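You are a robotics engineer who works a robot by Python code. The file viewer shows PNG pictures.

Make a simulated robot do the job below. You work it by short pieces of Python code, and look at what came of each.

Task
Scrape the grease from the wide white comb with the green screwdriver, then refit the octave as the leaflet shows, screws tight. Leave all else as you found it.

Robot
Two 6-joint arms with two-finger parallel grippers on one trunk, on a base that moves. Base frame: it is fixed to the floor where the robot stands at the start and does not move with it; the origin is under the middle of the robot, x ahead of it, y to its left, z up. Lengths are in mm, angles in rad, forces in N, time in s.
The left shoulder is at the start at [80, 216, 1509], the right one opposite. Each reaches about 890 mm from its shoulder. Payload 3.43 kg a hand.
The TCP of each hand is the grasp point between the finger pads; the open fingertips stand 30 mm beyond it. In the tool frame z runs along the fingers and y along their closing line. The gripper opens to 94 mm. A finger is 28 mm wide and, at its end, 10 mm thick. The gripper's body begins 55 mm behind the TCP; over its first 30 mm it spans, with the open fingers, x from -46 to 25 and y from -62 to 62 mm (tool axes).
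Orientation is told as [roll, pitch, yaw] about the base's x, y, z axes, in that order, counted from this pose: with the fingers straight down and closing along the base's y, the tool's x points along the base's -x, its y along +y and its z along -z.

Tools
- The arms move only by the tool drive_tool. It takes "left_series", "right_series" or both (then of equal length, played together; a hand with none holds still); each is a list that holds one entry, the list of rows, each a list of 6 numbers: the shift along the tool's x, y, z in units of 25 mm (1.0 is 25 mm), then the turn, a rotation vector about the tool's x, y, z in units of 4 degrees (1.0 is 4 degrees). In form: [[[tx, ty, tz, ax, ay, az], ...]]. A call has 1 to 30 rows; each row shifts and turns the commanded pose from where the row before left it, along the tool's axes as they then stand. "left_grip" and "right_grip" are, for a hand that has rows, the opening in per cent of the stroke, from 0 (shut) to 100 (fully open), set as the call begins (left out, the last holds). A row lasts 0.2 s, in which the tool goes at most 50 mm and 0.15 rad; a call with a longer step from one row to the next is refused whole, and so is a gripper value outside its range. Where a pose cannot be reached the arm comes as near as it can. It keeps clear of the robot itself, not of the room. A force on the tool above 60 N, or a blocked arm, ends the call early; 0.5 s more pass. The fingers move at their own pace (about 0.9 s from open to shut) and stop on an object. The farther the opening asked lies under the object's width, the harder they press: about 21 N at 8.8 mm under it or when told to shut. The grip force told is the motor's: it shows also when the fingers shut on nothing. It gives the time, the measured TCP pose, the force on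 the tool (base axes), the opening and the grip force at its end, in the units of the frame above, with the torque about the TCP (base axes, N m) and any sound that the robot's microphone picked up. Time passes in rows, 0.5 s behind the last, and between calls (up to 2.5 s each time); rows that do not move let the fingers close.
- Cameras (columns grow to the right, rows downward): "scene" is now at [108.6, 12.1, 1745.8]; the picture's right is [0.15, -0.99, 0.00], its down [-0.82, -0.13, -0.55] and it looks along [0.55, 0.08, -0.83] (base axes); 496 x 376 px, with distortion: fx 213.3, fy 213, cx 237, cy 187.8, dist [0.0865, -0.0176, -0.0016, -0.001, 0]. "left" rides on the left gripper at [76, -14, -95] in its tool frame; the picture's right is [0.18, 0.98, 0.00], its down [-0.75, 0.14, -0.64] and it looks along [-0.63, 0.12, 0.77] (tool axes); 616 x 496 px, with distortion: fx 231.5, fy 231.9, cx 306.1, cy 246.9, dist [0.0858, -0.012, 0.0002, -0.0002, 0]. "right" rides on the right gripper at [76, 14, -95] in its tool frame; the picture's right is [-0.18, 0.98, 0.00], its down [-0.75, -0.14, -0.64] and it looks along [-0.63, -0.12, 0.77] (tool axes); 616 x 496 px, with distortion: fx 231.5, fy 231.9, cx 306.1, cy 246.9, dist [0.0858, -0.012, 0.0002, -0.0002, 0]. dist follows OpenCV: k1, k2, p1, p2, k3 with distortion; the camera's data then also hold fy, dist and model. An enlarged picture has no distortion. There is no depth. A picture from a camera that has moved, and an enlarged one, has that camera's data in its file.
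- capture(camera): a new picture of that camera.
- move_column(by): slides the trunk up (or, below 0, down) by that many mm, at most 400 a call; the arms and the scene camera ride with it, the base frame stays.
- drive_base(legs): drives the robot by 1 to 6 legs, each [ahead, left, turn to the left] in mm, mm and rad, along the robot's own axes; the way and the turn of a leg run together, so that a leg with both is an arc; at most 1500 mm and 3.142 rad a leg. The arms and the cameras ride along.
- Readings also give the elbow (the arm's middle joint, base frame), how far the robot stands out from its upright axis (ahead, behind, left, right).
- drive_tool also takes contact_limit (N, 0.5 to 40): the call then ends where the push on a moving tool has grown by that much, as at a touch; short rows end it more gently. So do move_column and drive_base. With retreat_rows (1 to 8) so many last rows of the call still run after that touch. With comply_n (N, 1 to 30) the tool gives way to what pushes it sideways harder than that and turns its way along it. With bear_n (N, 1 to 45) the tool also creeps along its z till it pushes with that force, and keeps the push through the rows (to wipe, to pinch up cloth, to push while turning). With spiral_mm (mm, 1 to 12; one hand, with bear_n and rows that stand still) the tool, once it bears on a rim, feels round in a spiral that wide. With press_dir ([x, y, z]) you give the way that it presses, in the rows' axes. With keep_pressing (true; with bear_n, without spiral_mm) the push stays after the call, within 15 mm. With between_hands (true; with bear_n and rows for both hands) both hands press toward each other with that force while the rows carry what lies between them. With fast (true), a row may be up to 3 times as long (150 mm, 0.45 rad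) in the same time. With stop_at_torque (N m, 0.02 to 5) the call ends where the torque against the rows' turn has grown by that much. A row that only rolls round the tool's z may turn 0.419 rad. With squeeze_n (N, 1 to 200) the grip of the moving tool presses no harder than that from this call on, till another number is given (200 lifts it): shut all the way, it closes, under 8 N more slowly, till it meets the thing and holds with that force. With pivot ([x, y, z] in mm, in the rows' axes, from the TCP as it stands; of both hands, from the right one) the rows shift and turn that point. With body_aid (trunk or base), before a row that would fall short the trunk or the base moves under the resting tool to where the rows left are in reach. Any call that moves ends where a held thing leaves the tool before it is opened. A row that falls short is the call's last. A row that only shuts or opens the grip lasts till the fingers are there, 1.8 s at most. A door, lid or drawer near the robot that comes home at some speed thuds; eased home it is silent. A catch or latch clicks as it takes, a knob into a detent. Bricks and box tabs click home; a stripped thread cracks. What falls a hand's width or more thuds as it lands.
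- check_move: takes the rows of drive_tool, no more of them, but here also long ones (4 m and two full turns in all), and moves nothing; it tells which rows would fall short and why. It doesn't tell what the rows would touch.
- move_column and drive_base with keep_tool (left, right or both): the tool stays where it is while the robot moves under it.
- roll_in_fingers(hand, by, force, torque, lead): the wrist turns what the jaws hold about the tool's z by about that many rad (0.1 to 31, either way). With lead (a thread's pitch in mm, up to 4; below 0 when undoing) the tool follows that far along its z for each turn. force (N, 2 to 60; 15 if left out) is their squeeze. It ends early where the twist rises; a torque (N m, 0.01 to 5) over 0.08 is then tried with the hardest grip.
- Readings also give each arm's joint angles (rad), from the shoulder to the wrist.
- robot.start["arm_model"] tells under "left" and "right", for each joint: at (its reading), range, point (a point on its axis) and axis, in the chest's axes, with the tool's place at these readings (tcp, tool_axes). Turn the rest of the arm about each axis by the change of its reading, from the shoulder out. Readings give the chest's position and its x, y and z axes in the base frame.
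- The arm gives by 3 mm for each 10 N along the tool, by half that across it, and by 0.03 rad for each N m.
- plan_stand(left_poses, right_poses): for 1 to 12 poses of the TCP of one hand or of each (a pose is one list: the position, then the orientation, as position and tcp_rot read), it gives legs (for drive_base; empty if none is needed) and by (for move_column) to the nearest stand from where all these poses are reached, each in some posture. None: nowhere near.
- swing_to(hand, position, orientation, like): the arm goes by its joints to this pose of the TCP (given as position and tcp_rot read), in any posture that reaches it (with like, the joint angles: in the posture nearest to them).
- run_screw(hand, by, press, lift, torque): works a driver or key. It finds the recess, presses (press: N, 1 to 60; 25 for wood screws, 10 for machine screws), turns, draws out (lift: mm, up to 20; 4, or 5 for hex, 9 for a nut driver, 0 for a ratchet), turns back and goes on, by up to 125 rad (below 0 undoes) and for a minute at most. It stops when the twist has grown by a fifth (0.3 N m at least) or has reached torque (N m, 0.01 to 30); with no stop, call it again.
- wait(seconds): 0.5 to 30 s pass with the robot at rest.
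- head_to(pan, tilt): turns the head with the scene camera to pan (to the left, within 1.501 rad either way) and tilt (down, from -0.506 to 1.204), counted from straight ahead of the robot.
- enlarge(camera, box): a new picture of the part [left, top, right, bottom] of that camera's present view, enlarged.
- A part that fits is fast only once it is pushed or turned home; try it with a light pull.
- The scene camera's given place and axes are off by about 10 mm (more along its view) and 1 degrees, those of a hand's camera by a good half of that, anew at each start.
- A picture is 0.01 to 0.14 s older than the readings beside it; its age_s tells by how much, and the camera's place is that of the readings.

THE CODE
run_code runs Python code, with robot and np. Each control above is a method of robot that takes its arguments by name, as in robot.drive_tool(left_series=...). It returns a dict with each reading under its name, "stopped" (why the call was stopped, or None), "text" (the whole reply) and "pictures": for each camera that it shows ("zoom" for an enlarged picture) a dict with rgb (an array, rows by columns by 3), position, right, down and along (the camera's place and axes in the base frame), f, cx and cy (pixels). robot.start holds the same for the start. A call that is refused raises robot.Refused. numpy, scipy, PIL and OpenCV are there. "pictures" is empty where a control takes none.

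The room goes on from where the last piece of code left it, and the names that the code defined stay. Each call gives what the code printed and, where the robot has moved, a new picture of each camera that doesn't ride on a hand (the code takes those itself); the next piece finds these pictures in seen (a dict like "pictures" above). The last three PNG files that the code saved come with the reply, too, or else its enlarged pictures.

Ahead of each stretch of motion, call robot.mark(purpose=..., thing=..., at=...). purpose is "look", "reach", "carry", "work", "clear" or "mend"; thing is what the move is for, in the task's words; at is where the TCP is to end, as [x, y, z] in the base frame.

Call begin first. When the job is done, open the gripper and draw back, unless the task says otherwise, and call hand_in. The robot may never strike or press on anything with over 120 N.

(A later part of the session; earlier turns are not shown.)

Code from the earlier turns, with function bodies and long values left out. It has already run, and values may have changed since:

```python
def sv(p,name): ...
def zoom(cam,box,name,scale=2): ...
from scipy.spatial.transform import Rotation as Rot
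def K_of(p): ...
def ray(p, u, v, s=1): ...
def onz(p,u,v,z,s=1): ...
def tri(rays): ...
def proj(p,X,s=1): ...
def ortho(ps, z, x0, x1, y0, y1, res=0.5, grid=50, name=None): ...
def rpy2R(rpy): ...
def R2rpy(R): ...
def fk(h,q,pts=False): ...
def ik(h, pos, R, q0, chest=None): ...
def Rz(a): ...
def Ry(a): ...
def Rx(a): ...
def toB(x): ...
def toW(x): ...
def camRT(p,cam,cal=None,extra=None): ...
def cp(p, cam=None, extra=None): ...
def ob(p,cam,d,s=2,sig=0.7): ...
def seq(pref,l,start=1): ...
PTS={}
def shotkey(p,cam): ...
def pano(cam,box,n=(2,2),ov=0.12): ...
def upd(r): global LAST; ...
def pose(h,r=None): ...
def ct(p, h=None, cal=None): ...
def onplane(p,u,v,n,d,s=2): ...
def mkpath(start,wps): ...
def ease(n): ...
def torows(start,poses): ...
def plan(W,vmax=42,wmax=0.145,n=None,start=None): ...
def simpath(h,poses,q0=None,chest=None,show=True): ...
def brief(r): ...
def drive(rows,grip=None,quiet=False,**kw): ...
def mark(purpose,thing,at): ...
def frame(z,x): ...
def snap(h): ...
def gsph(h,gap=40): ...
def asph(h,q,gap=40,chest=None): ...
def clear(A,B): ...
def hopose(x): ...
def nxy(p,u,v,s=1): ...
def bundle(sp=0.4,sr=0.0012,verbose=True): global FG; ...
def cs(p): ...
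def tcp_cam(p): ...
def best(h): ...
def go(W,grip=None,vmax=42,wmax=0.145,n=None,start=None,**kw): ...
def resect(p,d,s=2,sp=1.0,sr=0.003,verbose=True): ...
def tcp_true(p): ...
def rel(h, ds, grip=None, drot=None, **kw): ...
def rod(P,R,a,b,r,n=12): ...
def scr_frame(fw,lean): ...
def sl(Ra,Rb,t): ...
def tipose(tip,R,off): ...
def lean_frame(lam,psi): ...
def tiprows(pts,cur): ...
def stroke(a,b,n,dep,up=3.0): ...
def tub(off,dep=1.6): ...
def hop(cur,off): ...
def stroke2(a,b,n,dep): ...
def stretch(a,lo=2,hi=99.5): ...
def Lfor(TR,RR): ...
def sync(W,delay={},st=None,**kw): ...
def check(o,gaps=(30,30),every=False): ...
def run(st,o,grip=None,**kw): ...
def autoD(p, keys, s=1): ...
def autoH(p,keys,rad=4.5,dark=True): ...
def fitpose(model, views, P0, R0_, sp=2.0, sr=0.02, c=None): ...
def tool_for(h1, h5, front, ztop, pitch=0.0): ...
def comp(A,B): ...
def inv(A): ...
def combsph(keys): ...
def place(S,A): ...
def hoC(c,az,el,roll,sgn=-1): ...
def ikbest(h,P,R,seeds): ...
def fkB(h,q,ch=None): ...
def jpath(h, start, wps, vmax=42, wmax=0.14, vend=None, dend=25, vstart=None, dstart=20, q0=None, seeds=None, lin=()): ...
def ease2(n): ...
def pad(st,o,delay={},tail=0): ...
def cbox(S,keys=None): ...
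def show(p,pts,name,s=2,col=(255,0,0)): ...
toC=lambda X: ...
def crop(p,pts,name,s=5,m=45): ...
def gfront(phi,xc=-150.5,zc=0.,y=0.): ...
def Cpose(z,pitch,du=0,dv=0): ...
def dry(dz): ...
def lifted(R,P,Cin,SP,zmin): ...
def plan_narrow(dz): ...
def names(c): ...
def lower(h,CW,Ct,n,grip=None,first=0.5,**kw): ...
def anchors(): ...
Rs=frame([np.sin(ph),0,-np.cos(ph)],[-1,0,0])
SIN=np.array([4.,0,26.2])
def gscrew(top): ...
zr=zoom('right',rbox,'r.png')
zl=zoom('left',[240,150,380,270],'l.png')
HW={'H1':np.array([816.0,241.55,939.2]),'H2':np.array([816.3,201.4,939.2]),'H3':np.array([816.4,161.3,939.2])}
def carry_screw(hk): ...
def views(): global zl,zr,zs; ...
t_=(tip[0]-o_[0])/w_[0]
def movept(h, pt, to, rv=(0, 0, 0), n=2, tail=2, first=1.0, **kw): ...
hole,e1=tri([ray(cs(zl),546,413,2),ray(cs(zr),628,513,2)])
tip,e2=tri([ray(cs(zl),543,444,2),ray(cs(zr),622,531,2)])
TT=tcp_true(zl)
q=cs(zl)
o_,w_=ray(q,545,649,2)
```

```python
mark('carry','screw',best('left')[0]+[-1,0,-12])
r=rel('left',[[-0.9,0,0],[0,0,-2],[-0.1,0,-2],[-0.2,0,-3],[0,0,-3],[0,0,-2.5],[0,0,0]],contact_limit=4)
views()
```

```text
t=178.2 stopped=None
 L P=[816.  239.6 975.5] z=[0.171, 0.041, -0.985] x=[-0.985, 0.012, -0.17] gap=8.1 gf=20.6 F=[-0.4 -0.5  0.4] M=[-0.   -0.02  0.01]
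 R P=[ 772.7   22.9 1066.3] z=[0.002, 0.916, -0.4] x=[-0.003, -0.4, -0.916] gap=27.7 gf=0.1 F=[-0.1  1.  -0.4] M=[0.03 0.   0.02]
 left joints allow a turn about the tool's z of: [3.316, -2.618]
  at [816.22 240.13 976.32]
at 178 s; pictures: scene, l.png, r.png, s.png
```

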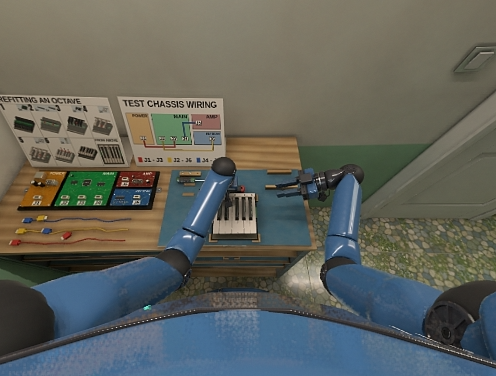

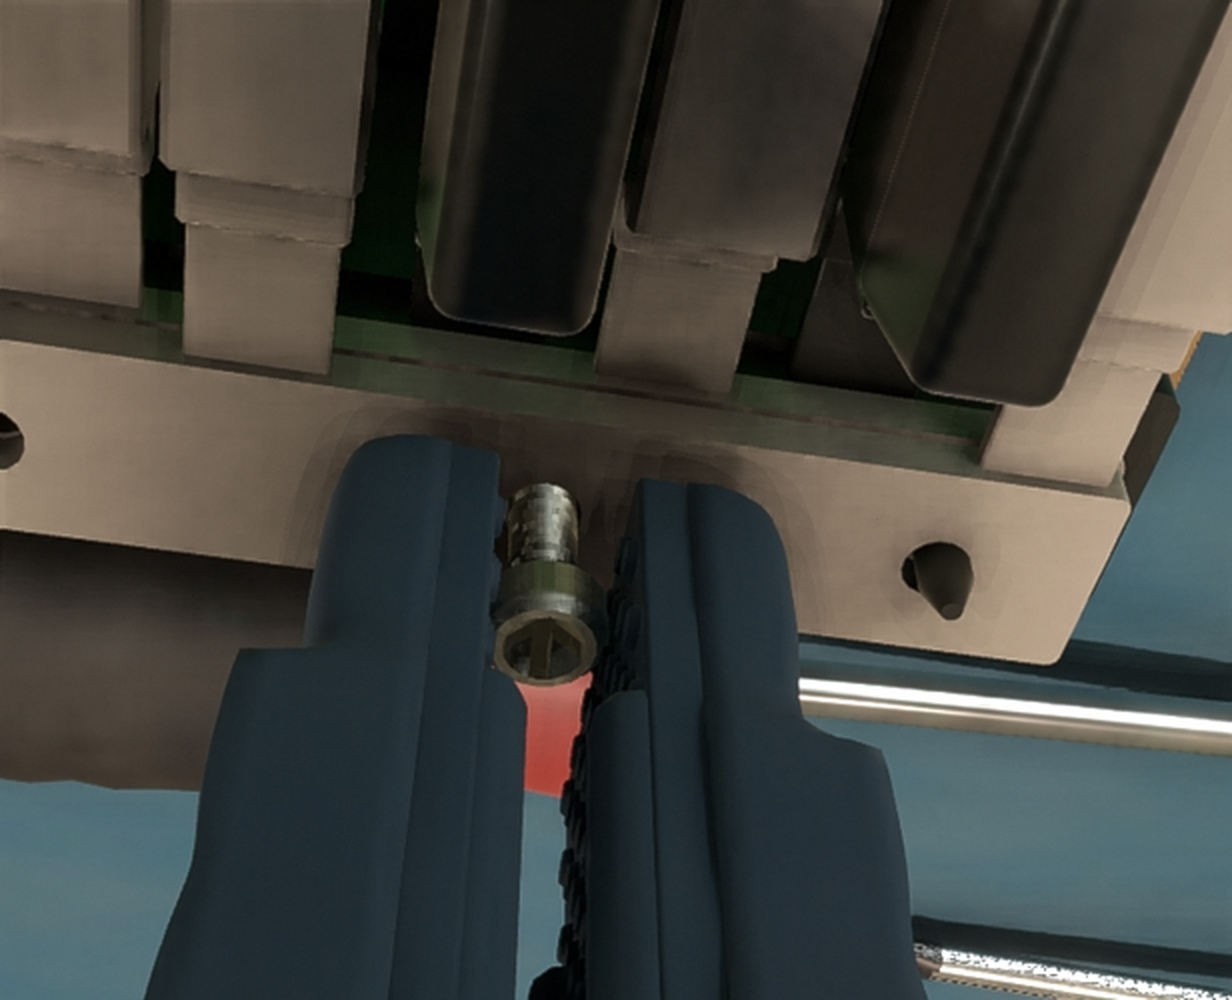

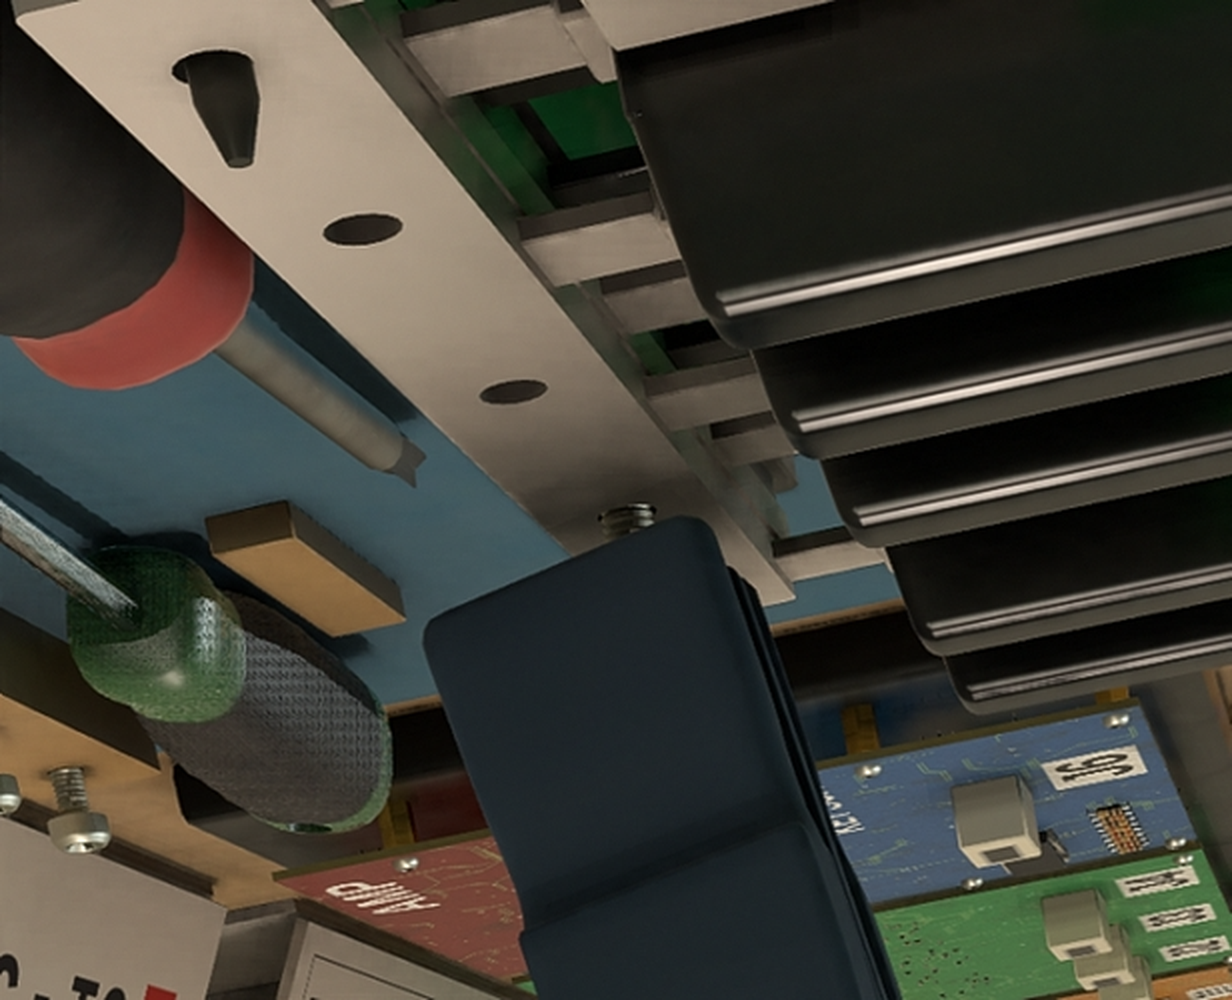

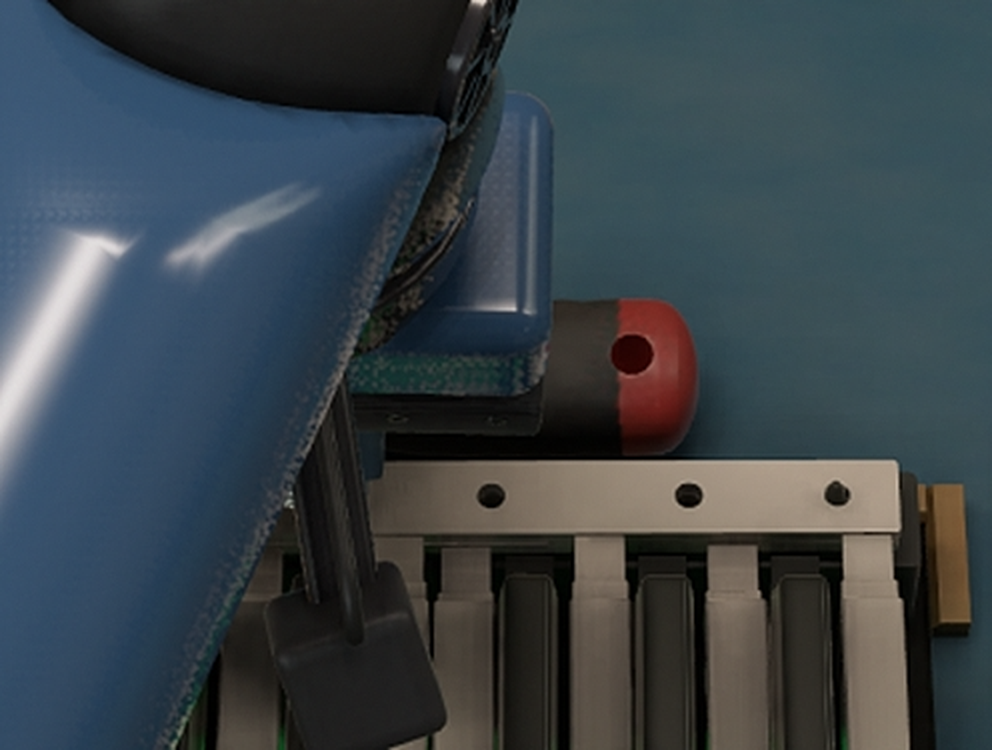

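```python
r=rel('left',[[0,0,-1.5],[0,0,-1.5],[0,0,-1.2],[0,0,0]],contact_limit=3)
views()
```

```text
t=179.2 stopped=None
 L P=[817.5 241.2 972.7] z=[0.171, 0.041, -0.985] x=[-0.985, 0.012, -0.17] gap=8.1 gf=20.8 F=[0.4 0.3 0.1] M=[-0.02 -0.03 -0.04]
 R P=[ 772.6   22.8 1066.4] z=[0.002, 0.916, -0.4] x=[-0.003, -0.4, -0.916] gap=27.7 gf=0.0 F=[ 0.8 -0.2 -0.1] M=[0.02 0.02 0.02]
 left joints allow a turn about the tool's z of: [3.316, -2.618]
  at [816.22 241.68 972.4 ]
at 179 s; pictures: scene, l.png, r.png, s.png
```

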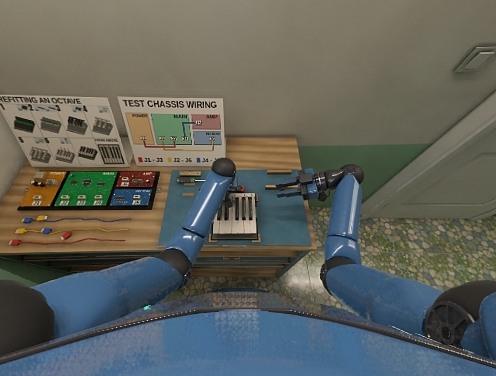

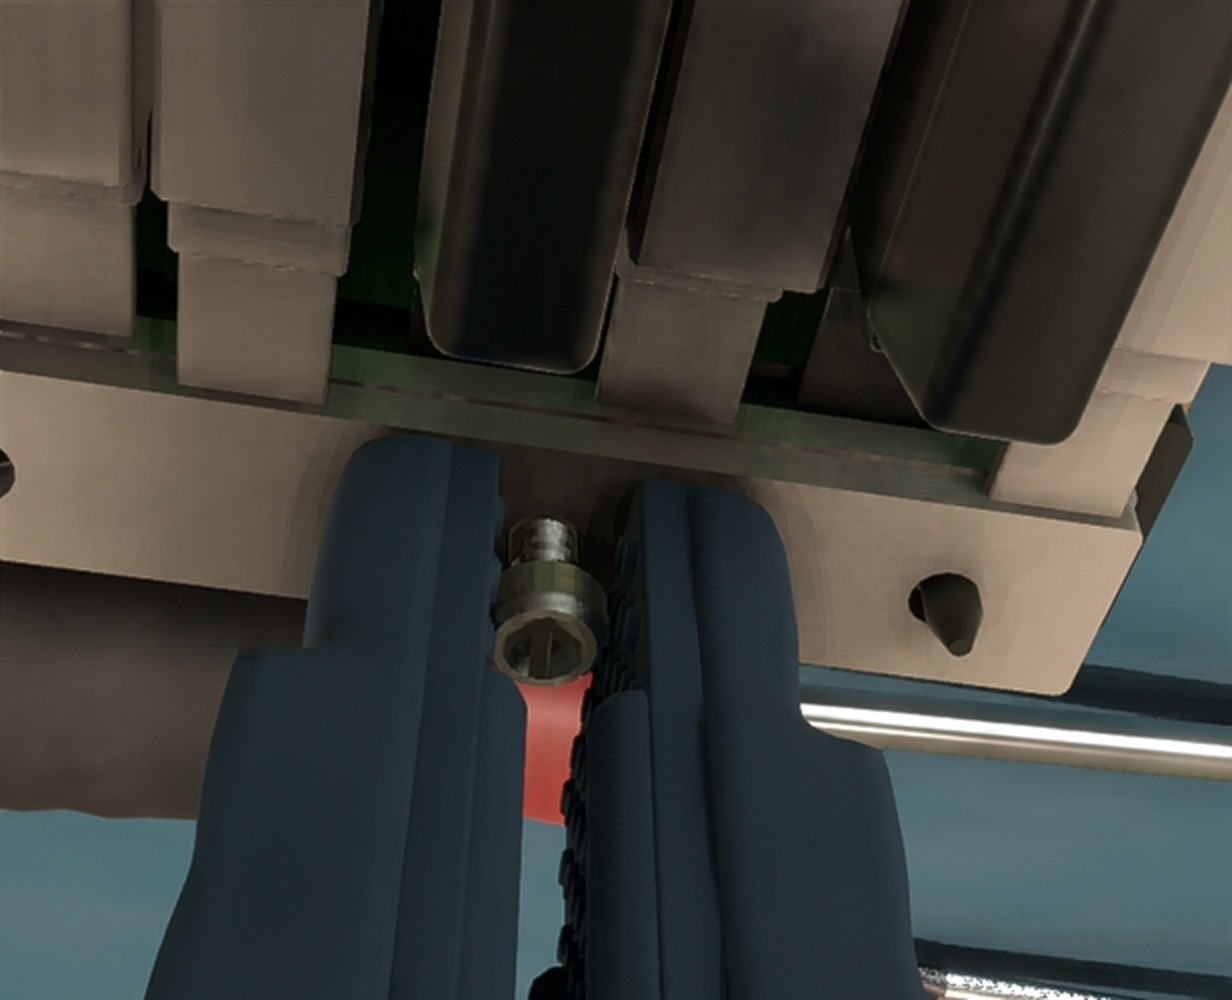

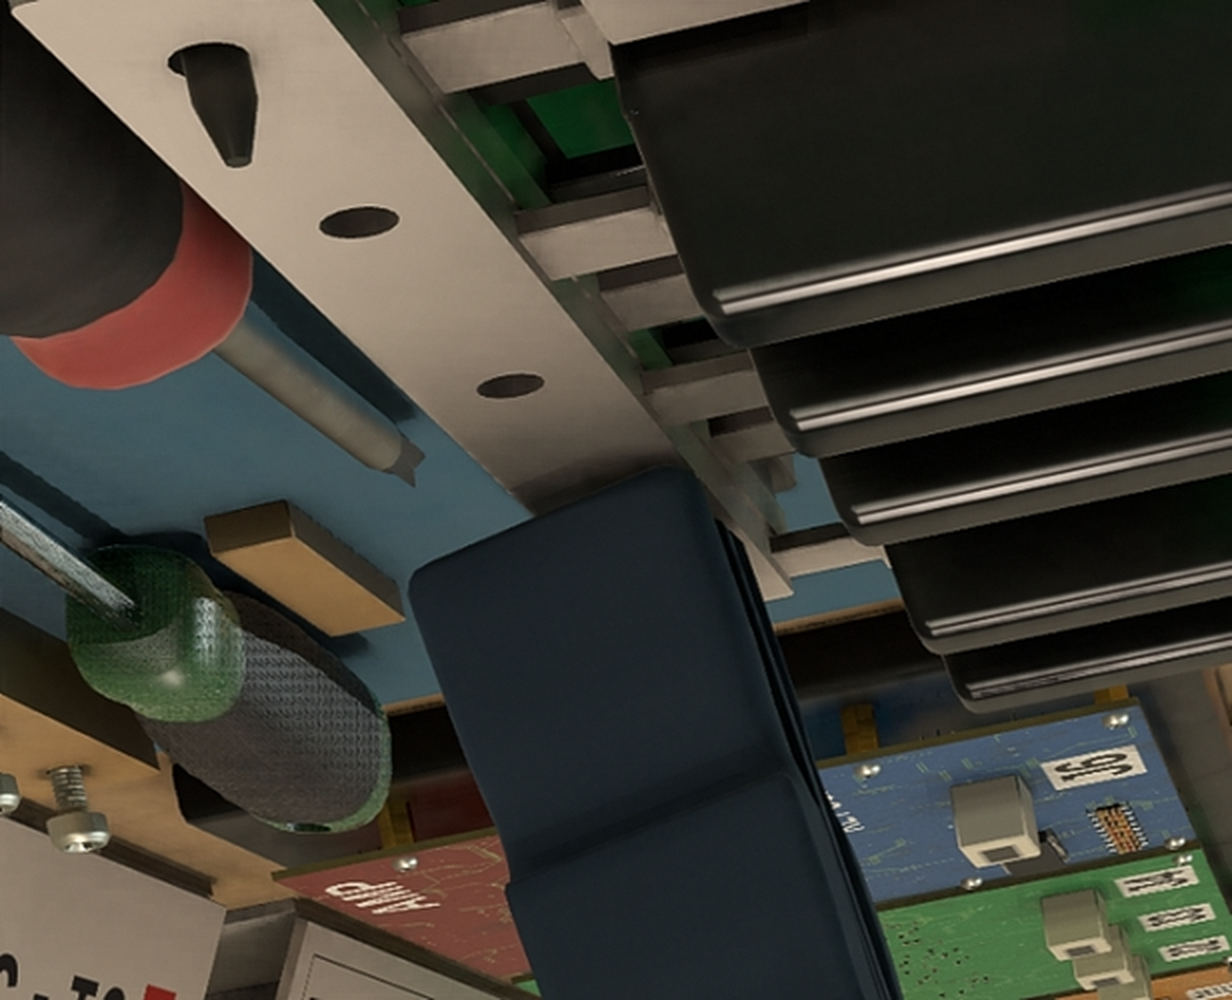

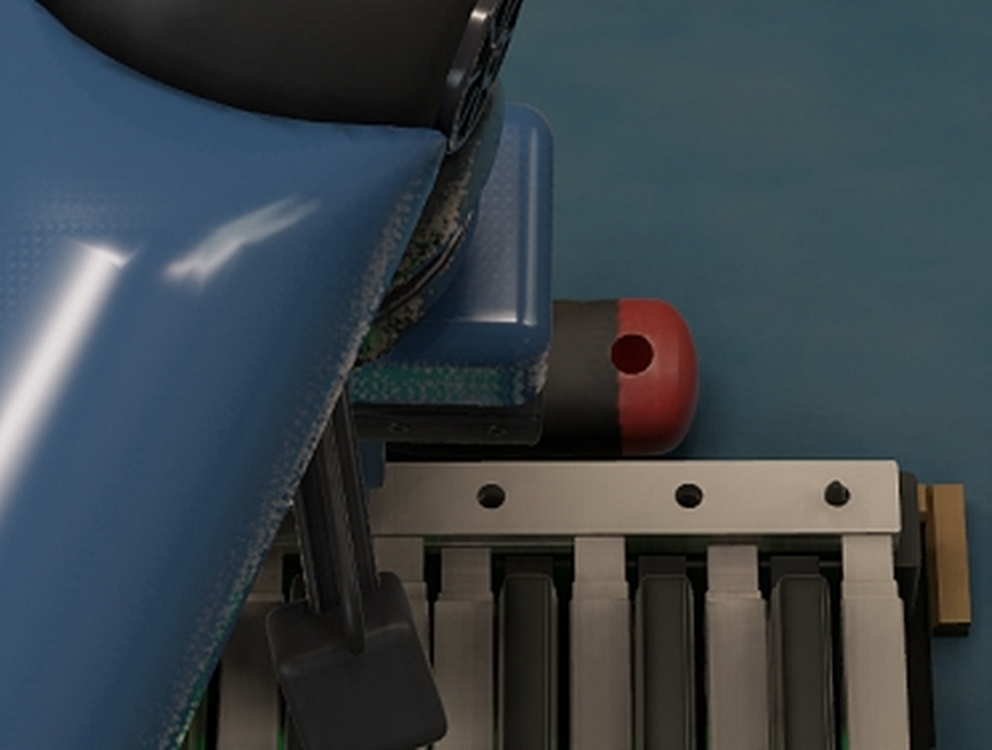

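```python
def reach_screw(sk,bias=(0,0,0)):
    st={'left':best('left')}; Pa,Ra=st['left']; g=gscrew(PTS[sk]+bias)
    mid=(Pa+g[0])/2; mid[2]=Pa[2]+24
    oL=jpath('left',st['left'],[(Pa+[0,0,18],Ra),(mid,Rs),(g[0]+[0,0,24],Rs),g],vstart=10,dstart=10,vend=9,dend=16,vmax=40,lin=(0,3))
    o=pad(st,{'left':oL},delay={'left':3},tail=2); print([np.round(A[0]).tolist() for A in o['left']])
    print([cbox(asph('left',q_,20),['bk','green','red','pins','block'])[0] for q_ in simpath('left',o['left'],show=False)])
    mark('reach','screw',g[0]); return run(st,o,grip={'left':20})
r=reach_screw('S2')
zl=zoom('left',[240,150,380,270],'l.png'); zl['cam']='left'
zr=zoom('right',[220,70,310,145],'r.png'); zr['cam']='right'
zs=zoom('scene',[211,179,259,199],'s.png'); zs['cam']='scene'
```

```text
[[816.0, 242.0, 972.0], [816.0, 242.0, 972.0], [816.0, 242.0, 972.0], [816.0, 242.0, 978.0], [826.0, 250.0, 993.0], [849.0, 280.0, 995.0], [871.0, 311.0, 996.0], [895.0, 340.0, 996.0], [918.0, 370.0, 993.0], [940.0, 399.0, 982.0], [947.0, 409.0, 957.0], [947.0, 409.0, 944.0], [947.0, 409.0, 940.0], [947.0, 409.0, 940.0], [947.0, 409.0, 940.0]]
[-6, -6, -6, 0, 15, 28, 47, 51, 41, 31, 14, 9, 4, 4, 4]
t=182.8 stopped=None
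 L P=[946.7 408.6 938.7] z=[0.177, -0.003, -0.984] x=[-0.984, -0.005, -0.177] gap=20.2 gf=0.1 F=[-0.2 -0.1 -0.3] M=[-0.03  0.02  0.04]
 R P=[ 772.9   23.  1066.2] z=[0.002, 0.916, -0.4] x=[-0.003, -0.4, -0.916] gap=27.7 gf=0.1 F=[-0.9  0.5 -0.4] M=[-0.01 -0.01  0.  ]
 left joints allow a turn about the tool's z of: [2.967, -2.967]
  at left [946.5  408.84 939.82] err [-0.99  0.24  0.12] [-0.005, -0.003, 0.005]
at 183 s; pictures: scene, l.png, r.png, s.png
```

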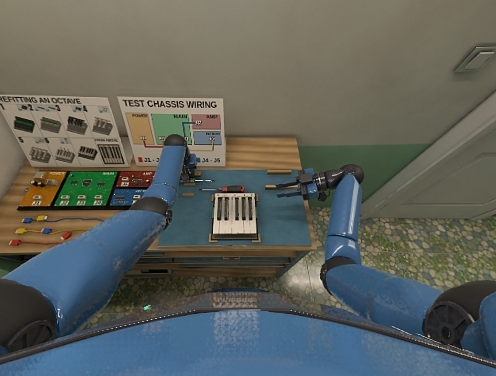

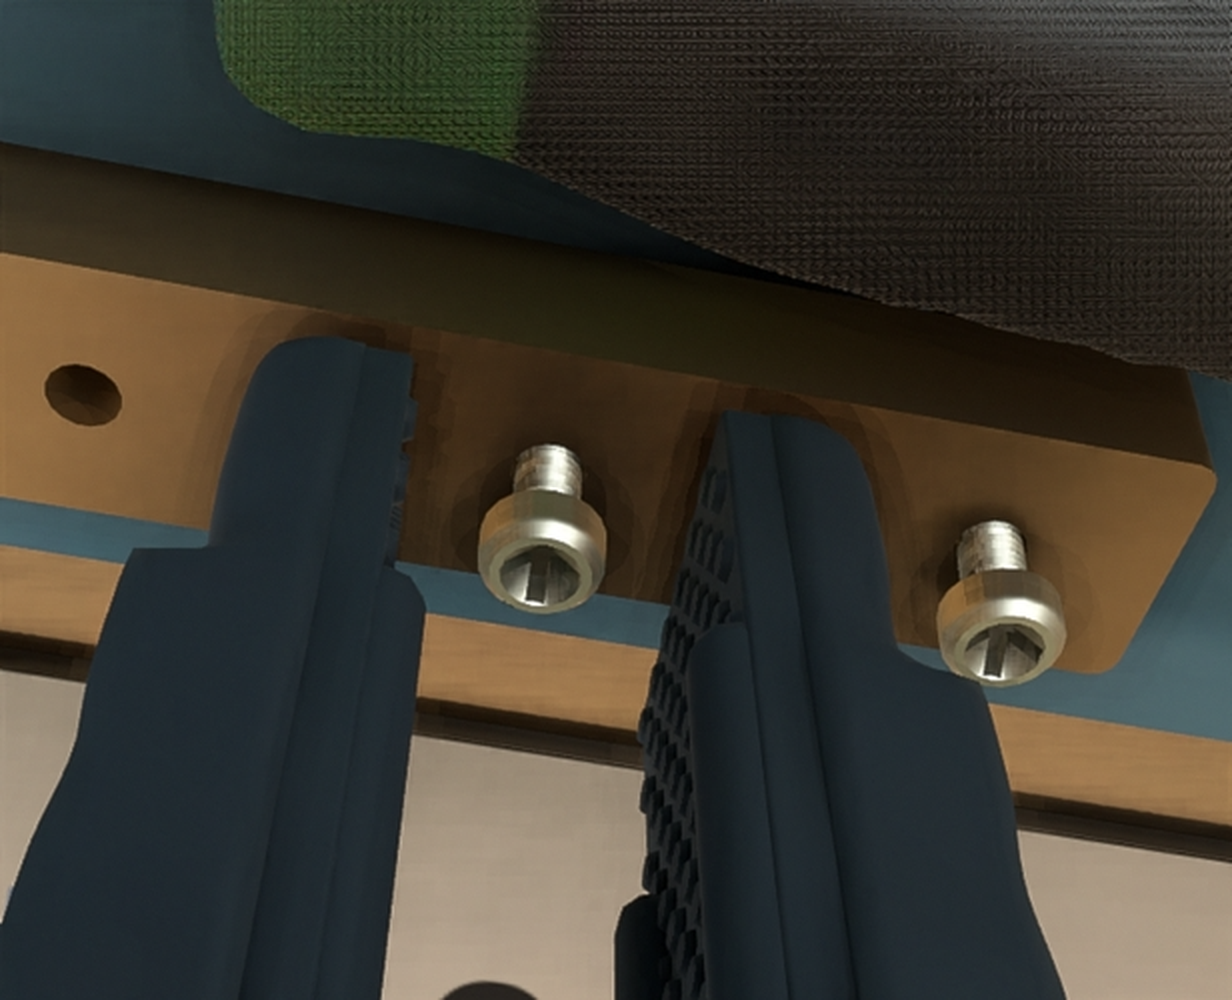

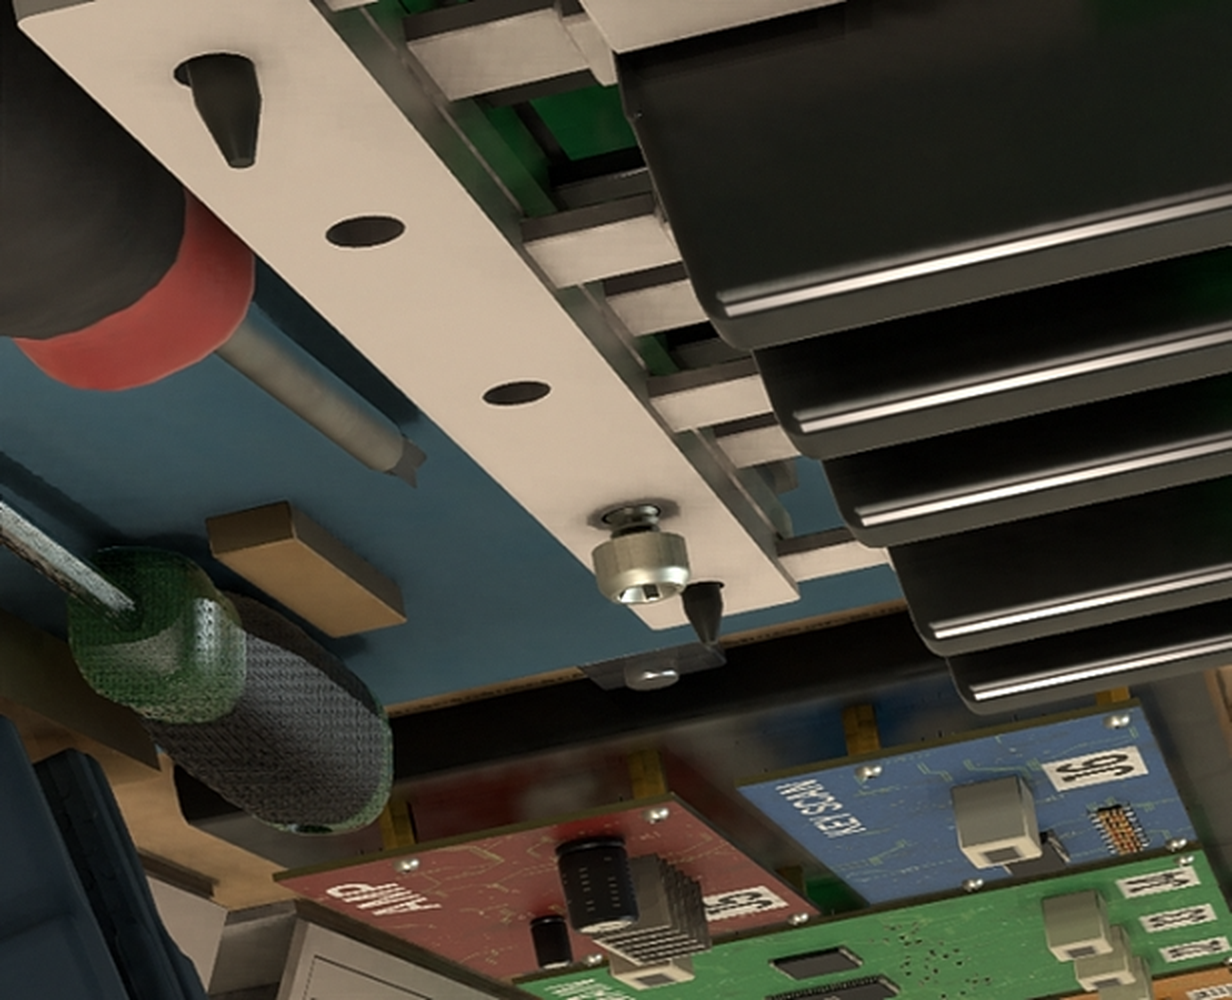

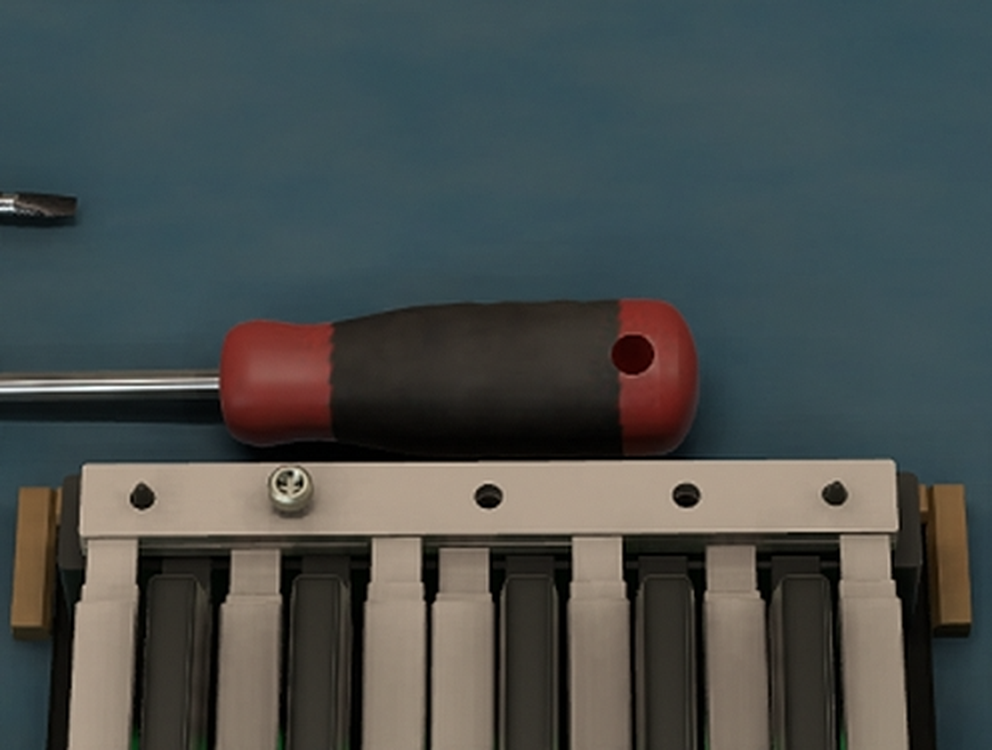

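```python
resect(zl,{'S2':(540,578),'S1':(999,652)},sp=1.5)
TT=tcp_true(zl); c_=TT[1].T@(PTS['S2']+[0,0,-3]-TT[0]); print('rim middle in tool',c_,'wanted',SIN)
R_=pose('left')[1]; dlt=(c_-SIN)*[0.0,0.6,0.6]; print(dlt)
r=rel('left',[R_@dlt,[0,0,0],[0,0,0]],grip=0)
zl=zoom('left',[240,150,380,270],'l.png'); zl['cam']='left'
```

```text
resect [-0.16 -0.98 -1.24] [0.58 0.06 0.26] res [-0.33 -0.26  0.33  0.2 ]
rim middle in tool [ 1.56  0.24 27.25] wanted [ 4.   0.  26.2]
[-0.    0.15  0.63]
t=184.0 stopped=None
 L P=[946.1 407.2 939. ] z=[0.177, -0.002, -0.984] x=[-0.984, -0.005, -0.177] gap=8.1 gf=20.8 F=[-0.6  0.2  2.5] M=[0.05 0.06 0.04]
 R P=[ 772.5   22.8 1066.4] z=[0.002, 0.916, -0.4] x=[-0.003, -0.4, -0.916] gap=27.7 gf=0.2 F=[-0.6  0.2  0.1] M=[ 0.01 -0.    0.05]
 left joints allow a turn about the tool's z of: [2.967, -2.967]
  at [946.78 407.23 938.79]
at 184 s; pictures: scene, l.png
```

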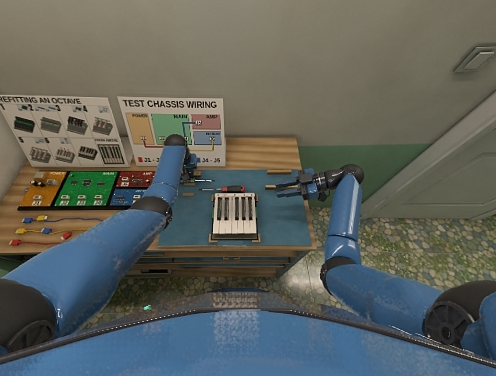

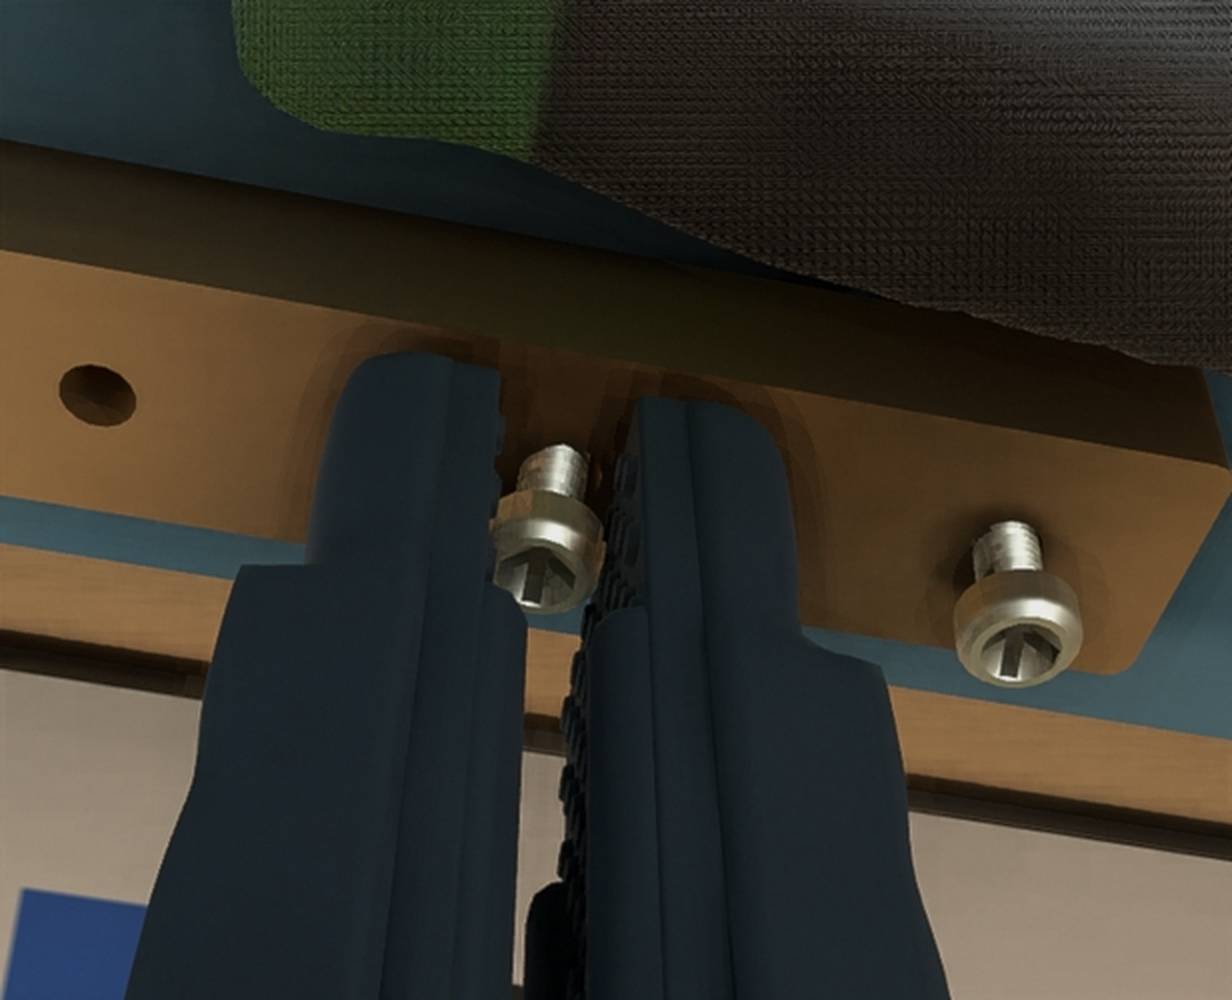

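```python
def carry_screw(hk,dv=0.0,dx=0.0):
    st={'left':best('left')}; Pa,Ra=st['left']
    g=gscrew(HW[hk]+[dx,0,28]); mid=(Pa+g[0])/2; mid[2]=g[0][2]+4
    near=g[0]*0.85+Pa*0.15; near[2]=g[0][2]+8
    oL=[(Pa+[0,dv,1.5],Ra)]+jpath('left',(Pa+[0,dv,1.5],Ra),[(Pa+[0,dv,20],Ra),(mid,Rs),(near,Rs),g],vstart=10,dstart=14,vmax=40,vend=14,dend=12,lin=(0,))
    o=pad(st,{'left':oL},tail=2); print([np.round(A[0]).tolist() for A in o['left']])
    mark('carry','screw',g[0]); return run(st,o)
r=carry_screw('H2',dv=1.0,dx=-1.5)
views()
```

```text
[[947.0, 408.0, 940.0], [947.0, 408.0, 945.0], [946.0, 408.0, 962.0], [933.0, 386.0, 982.0], [914.0, 354.0, 989.0], [893.0, 323.0, 993.0], [873.0, 292.0, 996.0], [854.0, 261.0, 1001.0], [833.0, 230.0, 998.0], [818.0, 208.0, 992.0], [814.0, 201.0, 991.0], [814.0, 201.0, 991.0], [814.0, 201.0, 991.0]]
t=186.7 stopped=None
 L P=[812.  202.7 991.1] z=[0.165, 0.002, -0.986] x=[-0.986, 0.003, -0.165] gap=8.1 gf=20.6 F=[-0.  -0.9  0.4] M=[-0.03 -0.    0.01]
 R P=[ 772.7   23.  1066.4] z=[0.002, 0.916, -0.4] x=[-0.003, -0.4, -0.916] gap=27.7 gf=0.1 F=[ 0.1  1.  -0.4] M=[ 0.01  0.02 -0.01]
 left joints allow a turn about the tool's z of: [3.316, -2.443]
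  at left [812.1  202.69 991.2 ] err [-2.09  1.29  0.5 ] [0.002, 0.007, -0.001]
at 187 s; pictures: scene, l.png, r.png, s.png
```

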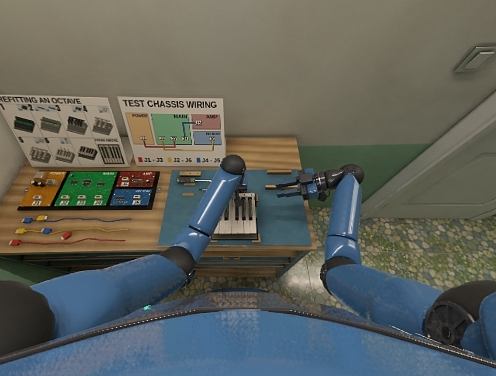

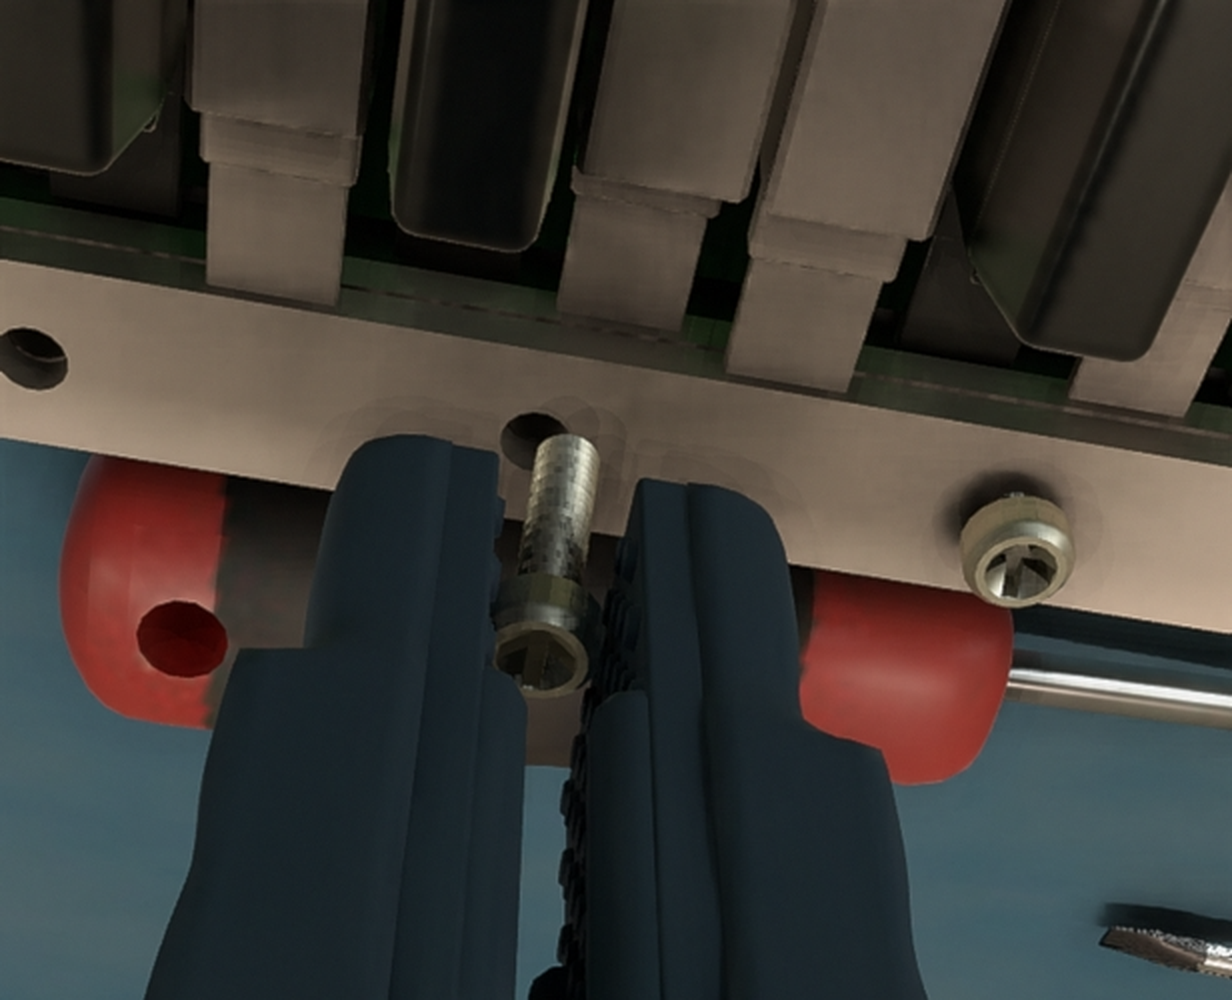

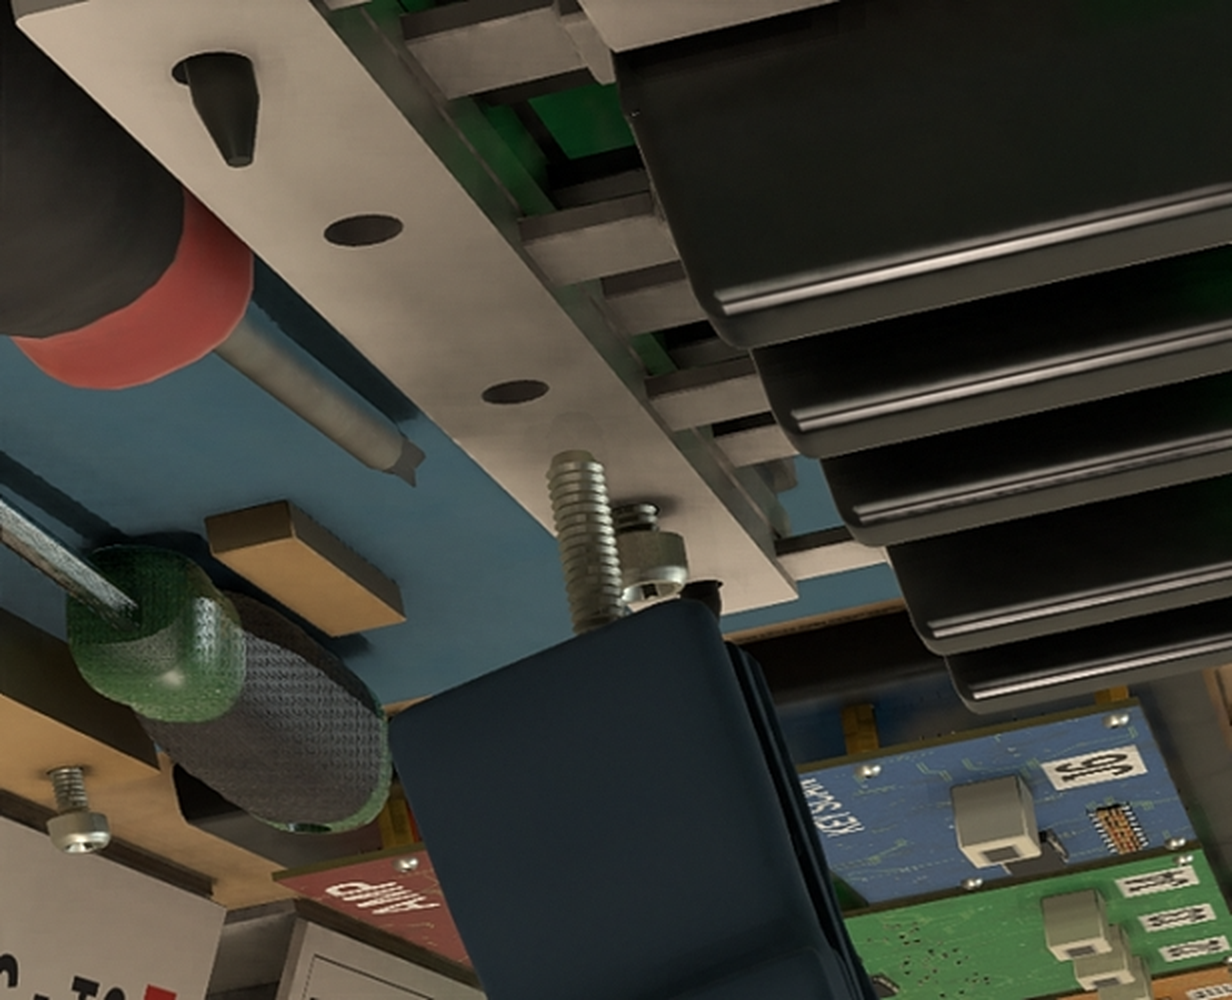

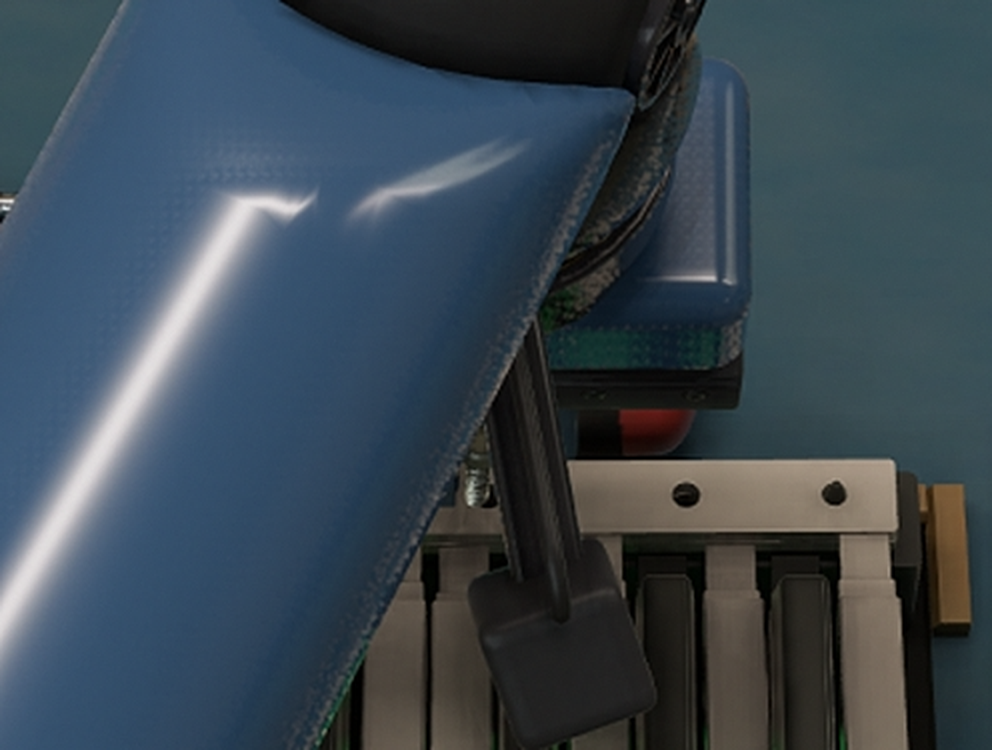

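```python
def meas_screw(Ld,Rd,hk,Lt,Rt,Lh,Rs_):
    resect(zr,Rd,verbose=False); resect(zl,Ld,verbose=False)
    hole,e1=tri([ray(cs(zl),*Ld[hk],2),ray(cs(zr),*Rd[hk],2)]); tip,e2=tri([ray(cs(zl),*Lt,2),ray(cs(zr),*Rt,2)])
    o_,w_=ray(cs(zr),*Rs_,2); sh=o_+w_*(tip[1]-o_[1])/w_[1]; su=(sh[0]-tip[0])/(sh[2]-tip[2])
    o_,w_=ray(cs(zl),*Lh,2); hd=o_+w_*(tip[2]+23-o_[2])/w_[2]
    print('hole',hole,round(e1[0],2),'tip',tip,round(e2[0],2),'d',tip-hole,'lean u',round(su,3),round((hd[0]-tip[0])/23,3),'lean v',round((hd[1]-tip[1])/23,3))
    return hole,tip,(hd-tip)/23
PTS['w3']=np.array([816.1,201.5,939.2]);PTS['w4']=np.array([816.3,161.5,939.2])
hole,tip,lean=meas_screw({'w3':(535,442),'w4':(32,358)},{'w3':(515,391),'w4':(363,230),'PT2':(238,162)},'w3',(567,461),(576,467),(541,660),(596,612))
```

```text
hole [815.99 201.45 939.38] 0.01 tip [812.74 203.74 945.27] 0.17 d [-3.25  2.29  5.89] lean u 0.052 0.013 lean v -0.041
at 187 s; pictures: none, as the robot has not moved
```

```python
r=movept('left',tip+[0,0,-0.8],hole+[-0.9,0.5,1.6],rv=(-0.04,-0.025,0),n=2)
views()
```

```text
t=187.6 stopped=None
 L P=[814.4 203.9 986.5] z=[0.198, -0.038, -0.98] x=[-0.98, -0.005, -0.198] gap=8.1 gf=21.0 F=[-0.1  0.7 -0.6] M=[-0.01  0.    0.  ]
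 R P=[ 772.7   22.9 1066.4] z=[0.002, 0.916, -0.4] x=[-0.003, -0.4, -0.916] gap=27.7 gf=0.1 F=[-0.9 -0.4  0.7] M=[ 0.04 -0.02  0.01]
 left joints allow a turn about the tool's z of: [3.316, -2.443]
  at left [814.83 203.46 987.01] err [ 1.55  0.69 -0.67] [-0.001, -0.008, -0.001]
at 188 s; pictures: scene, l.png, r.png, s.png
```

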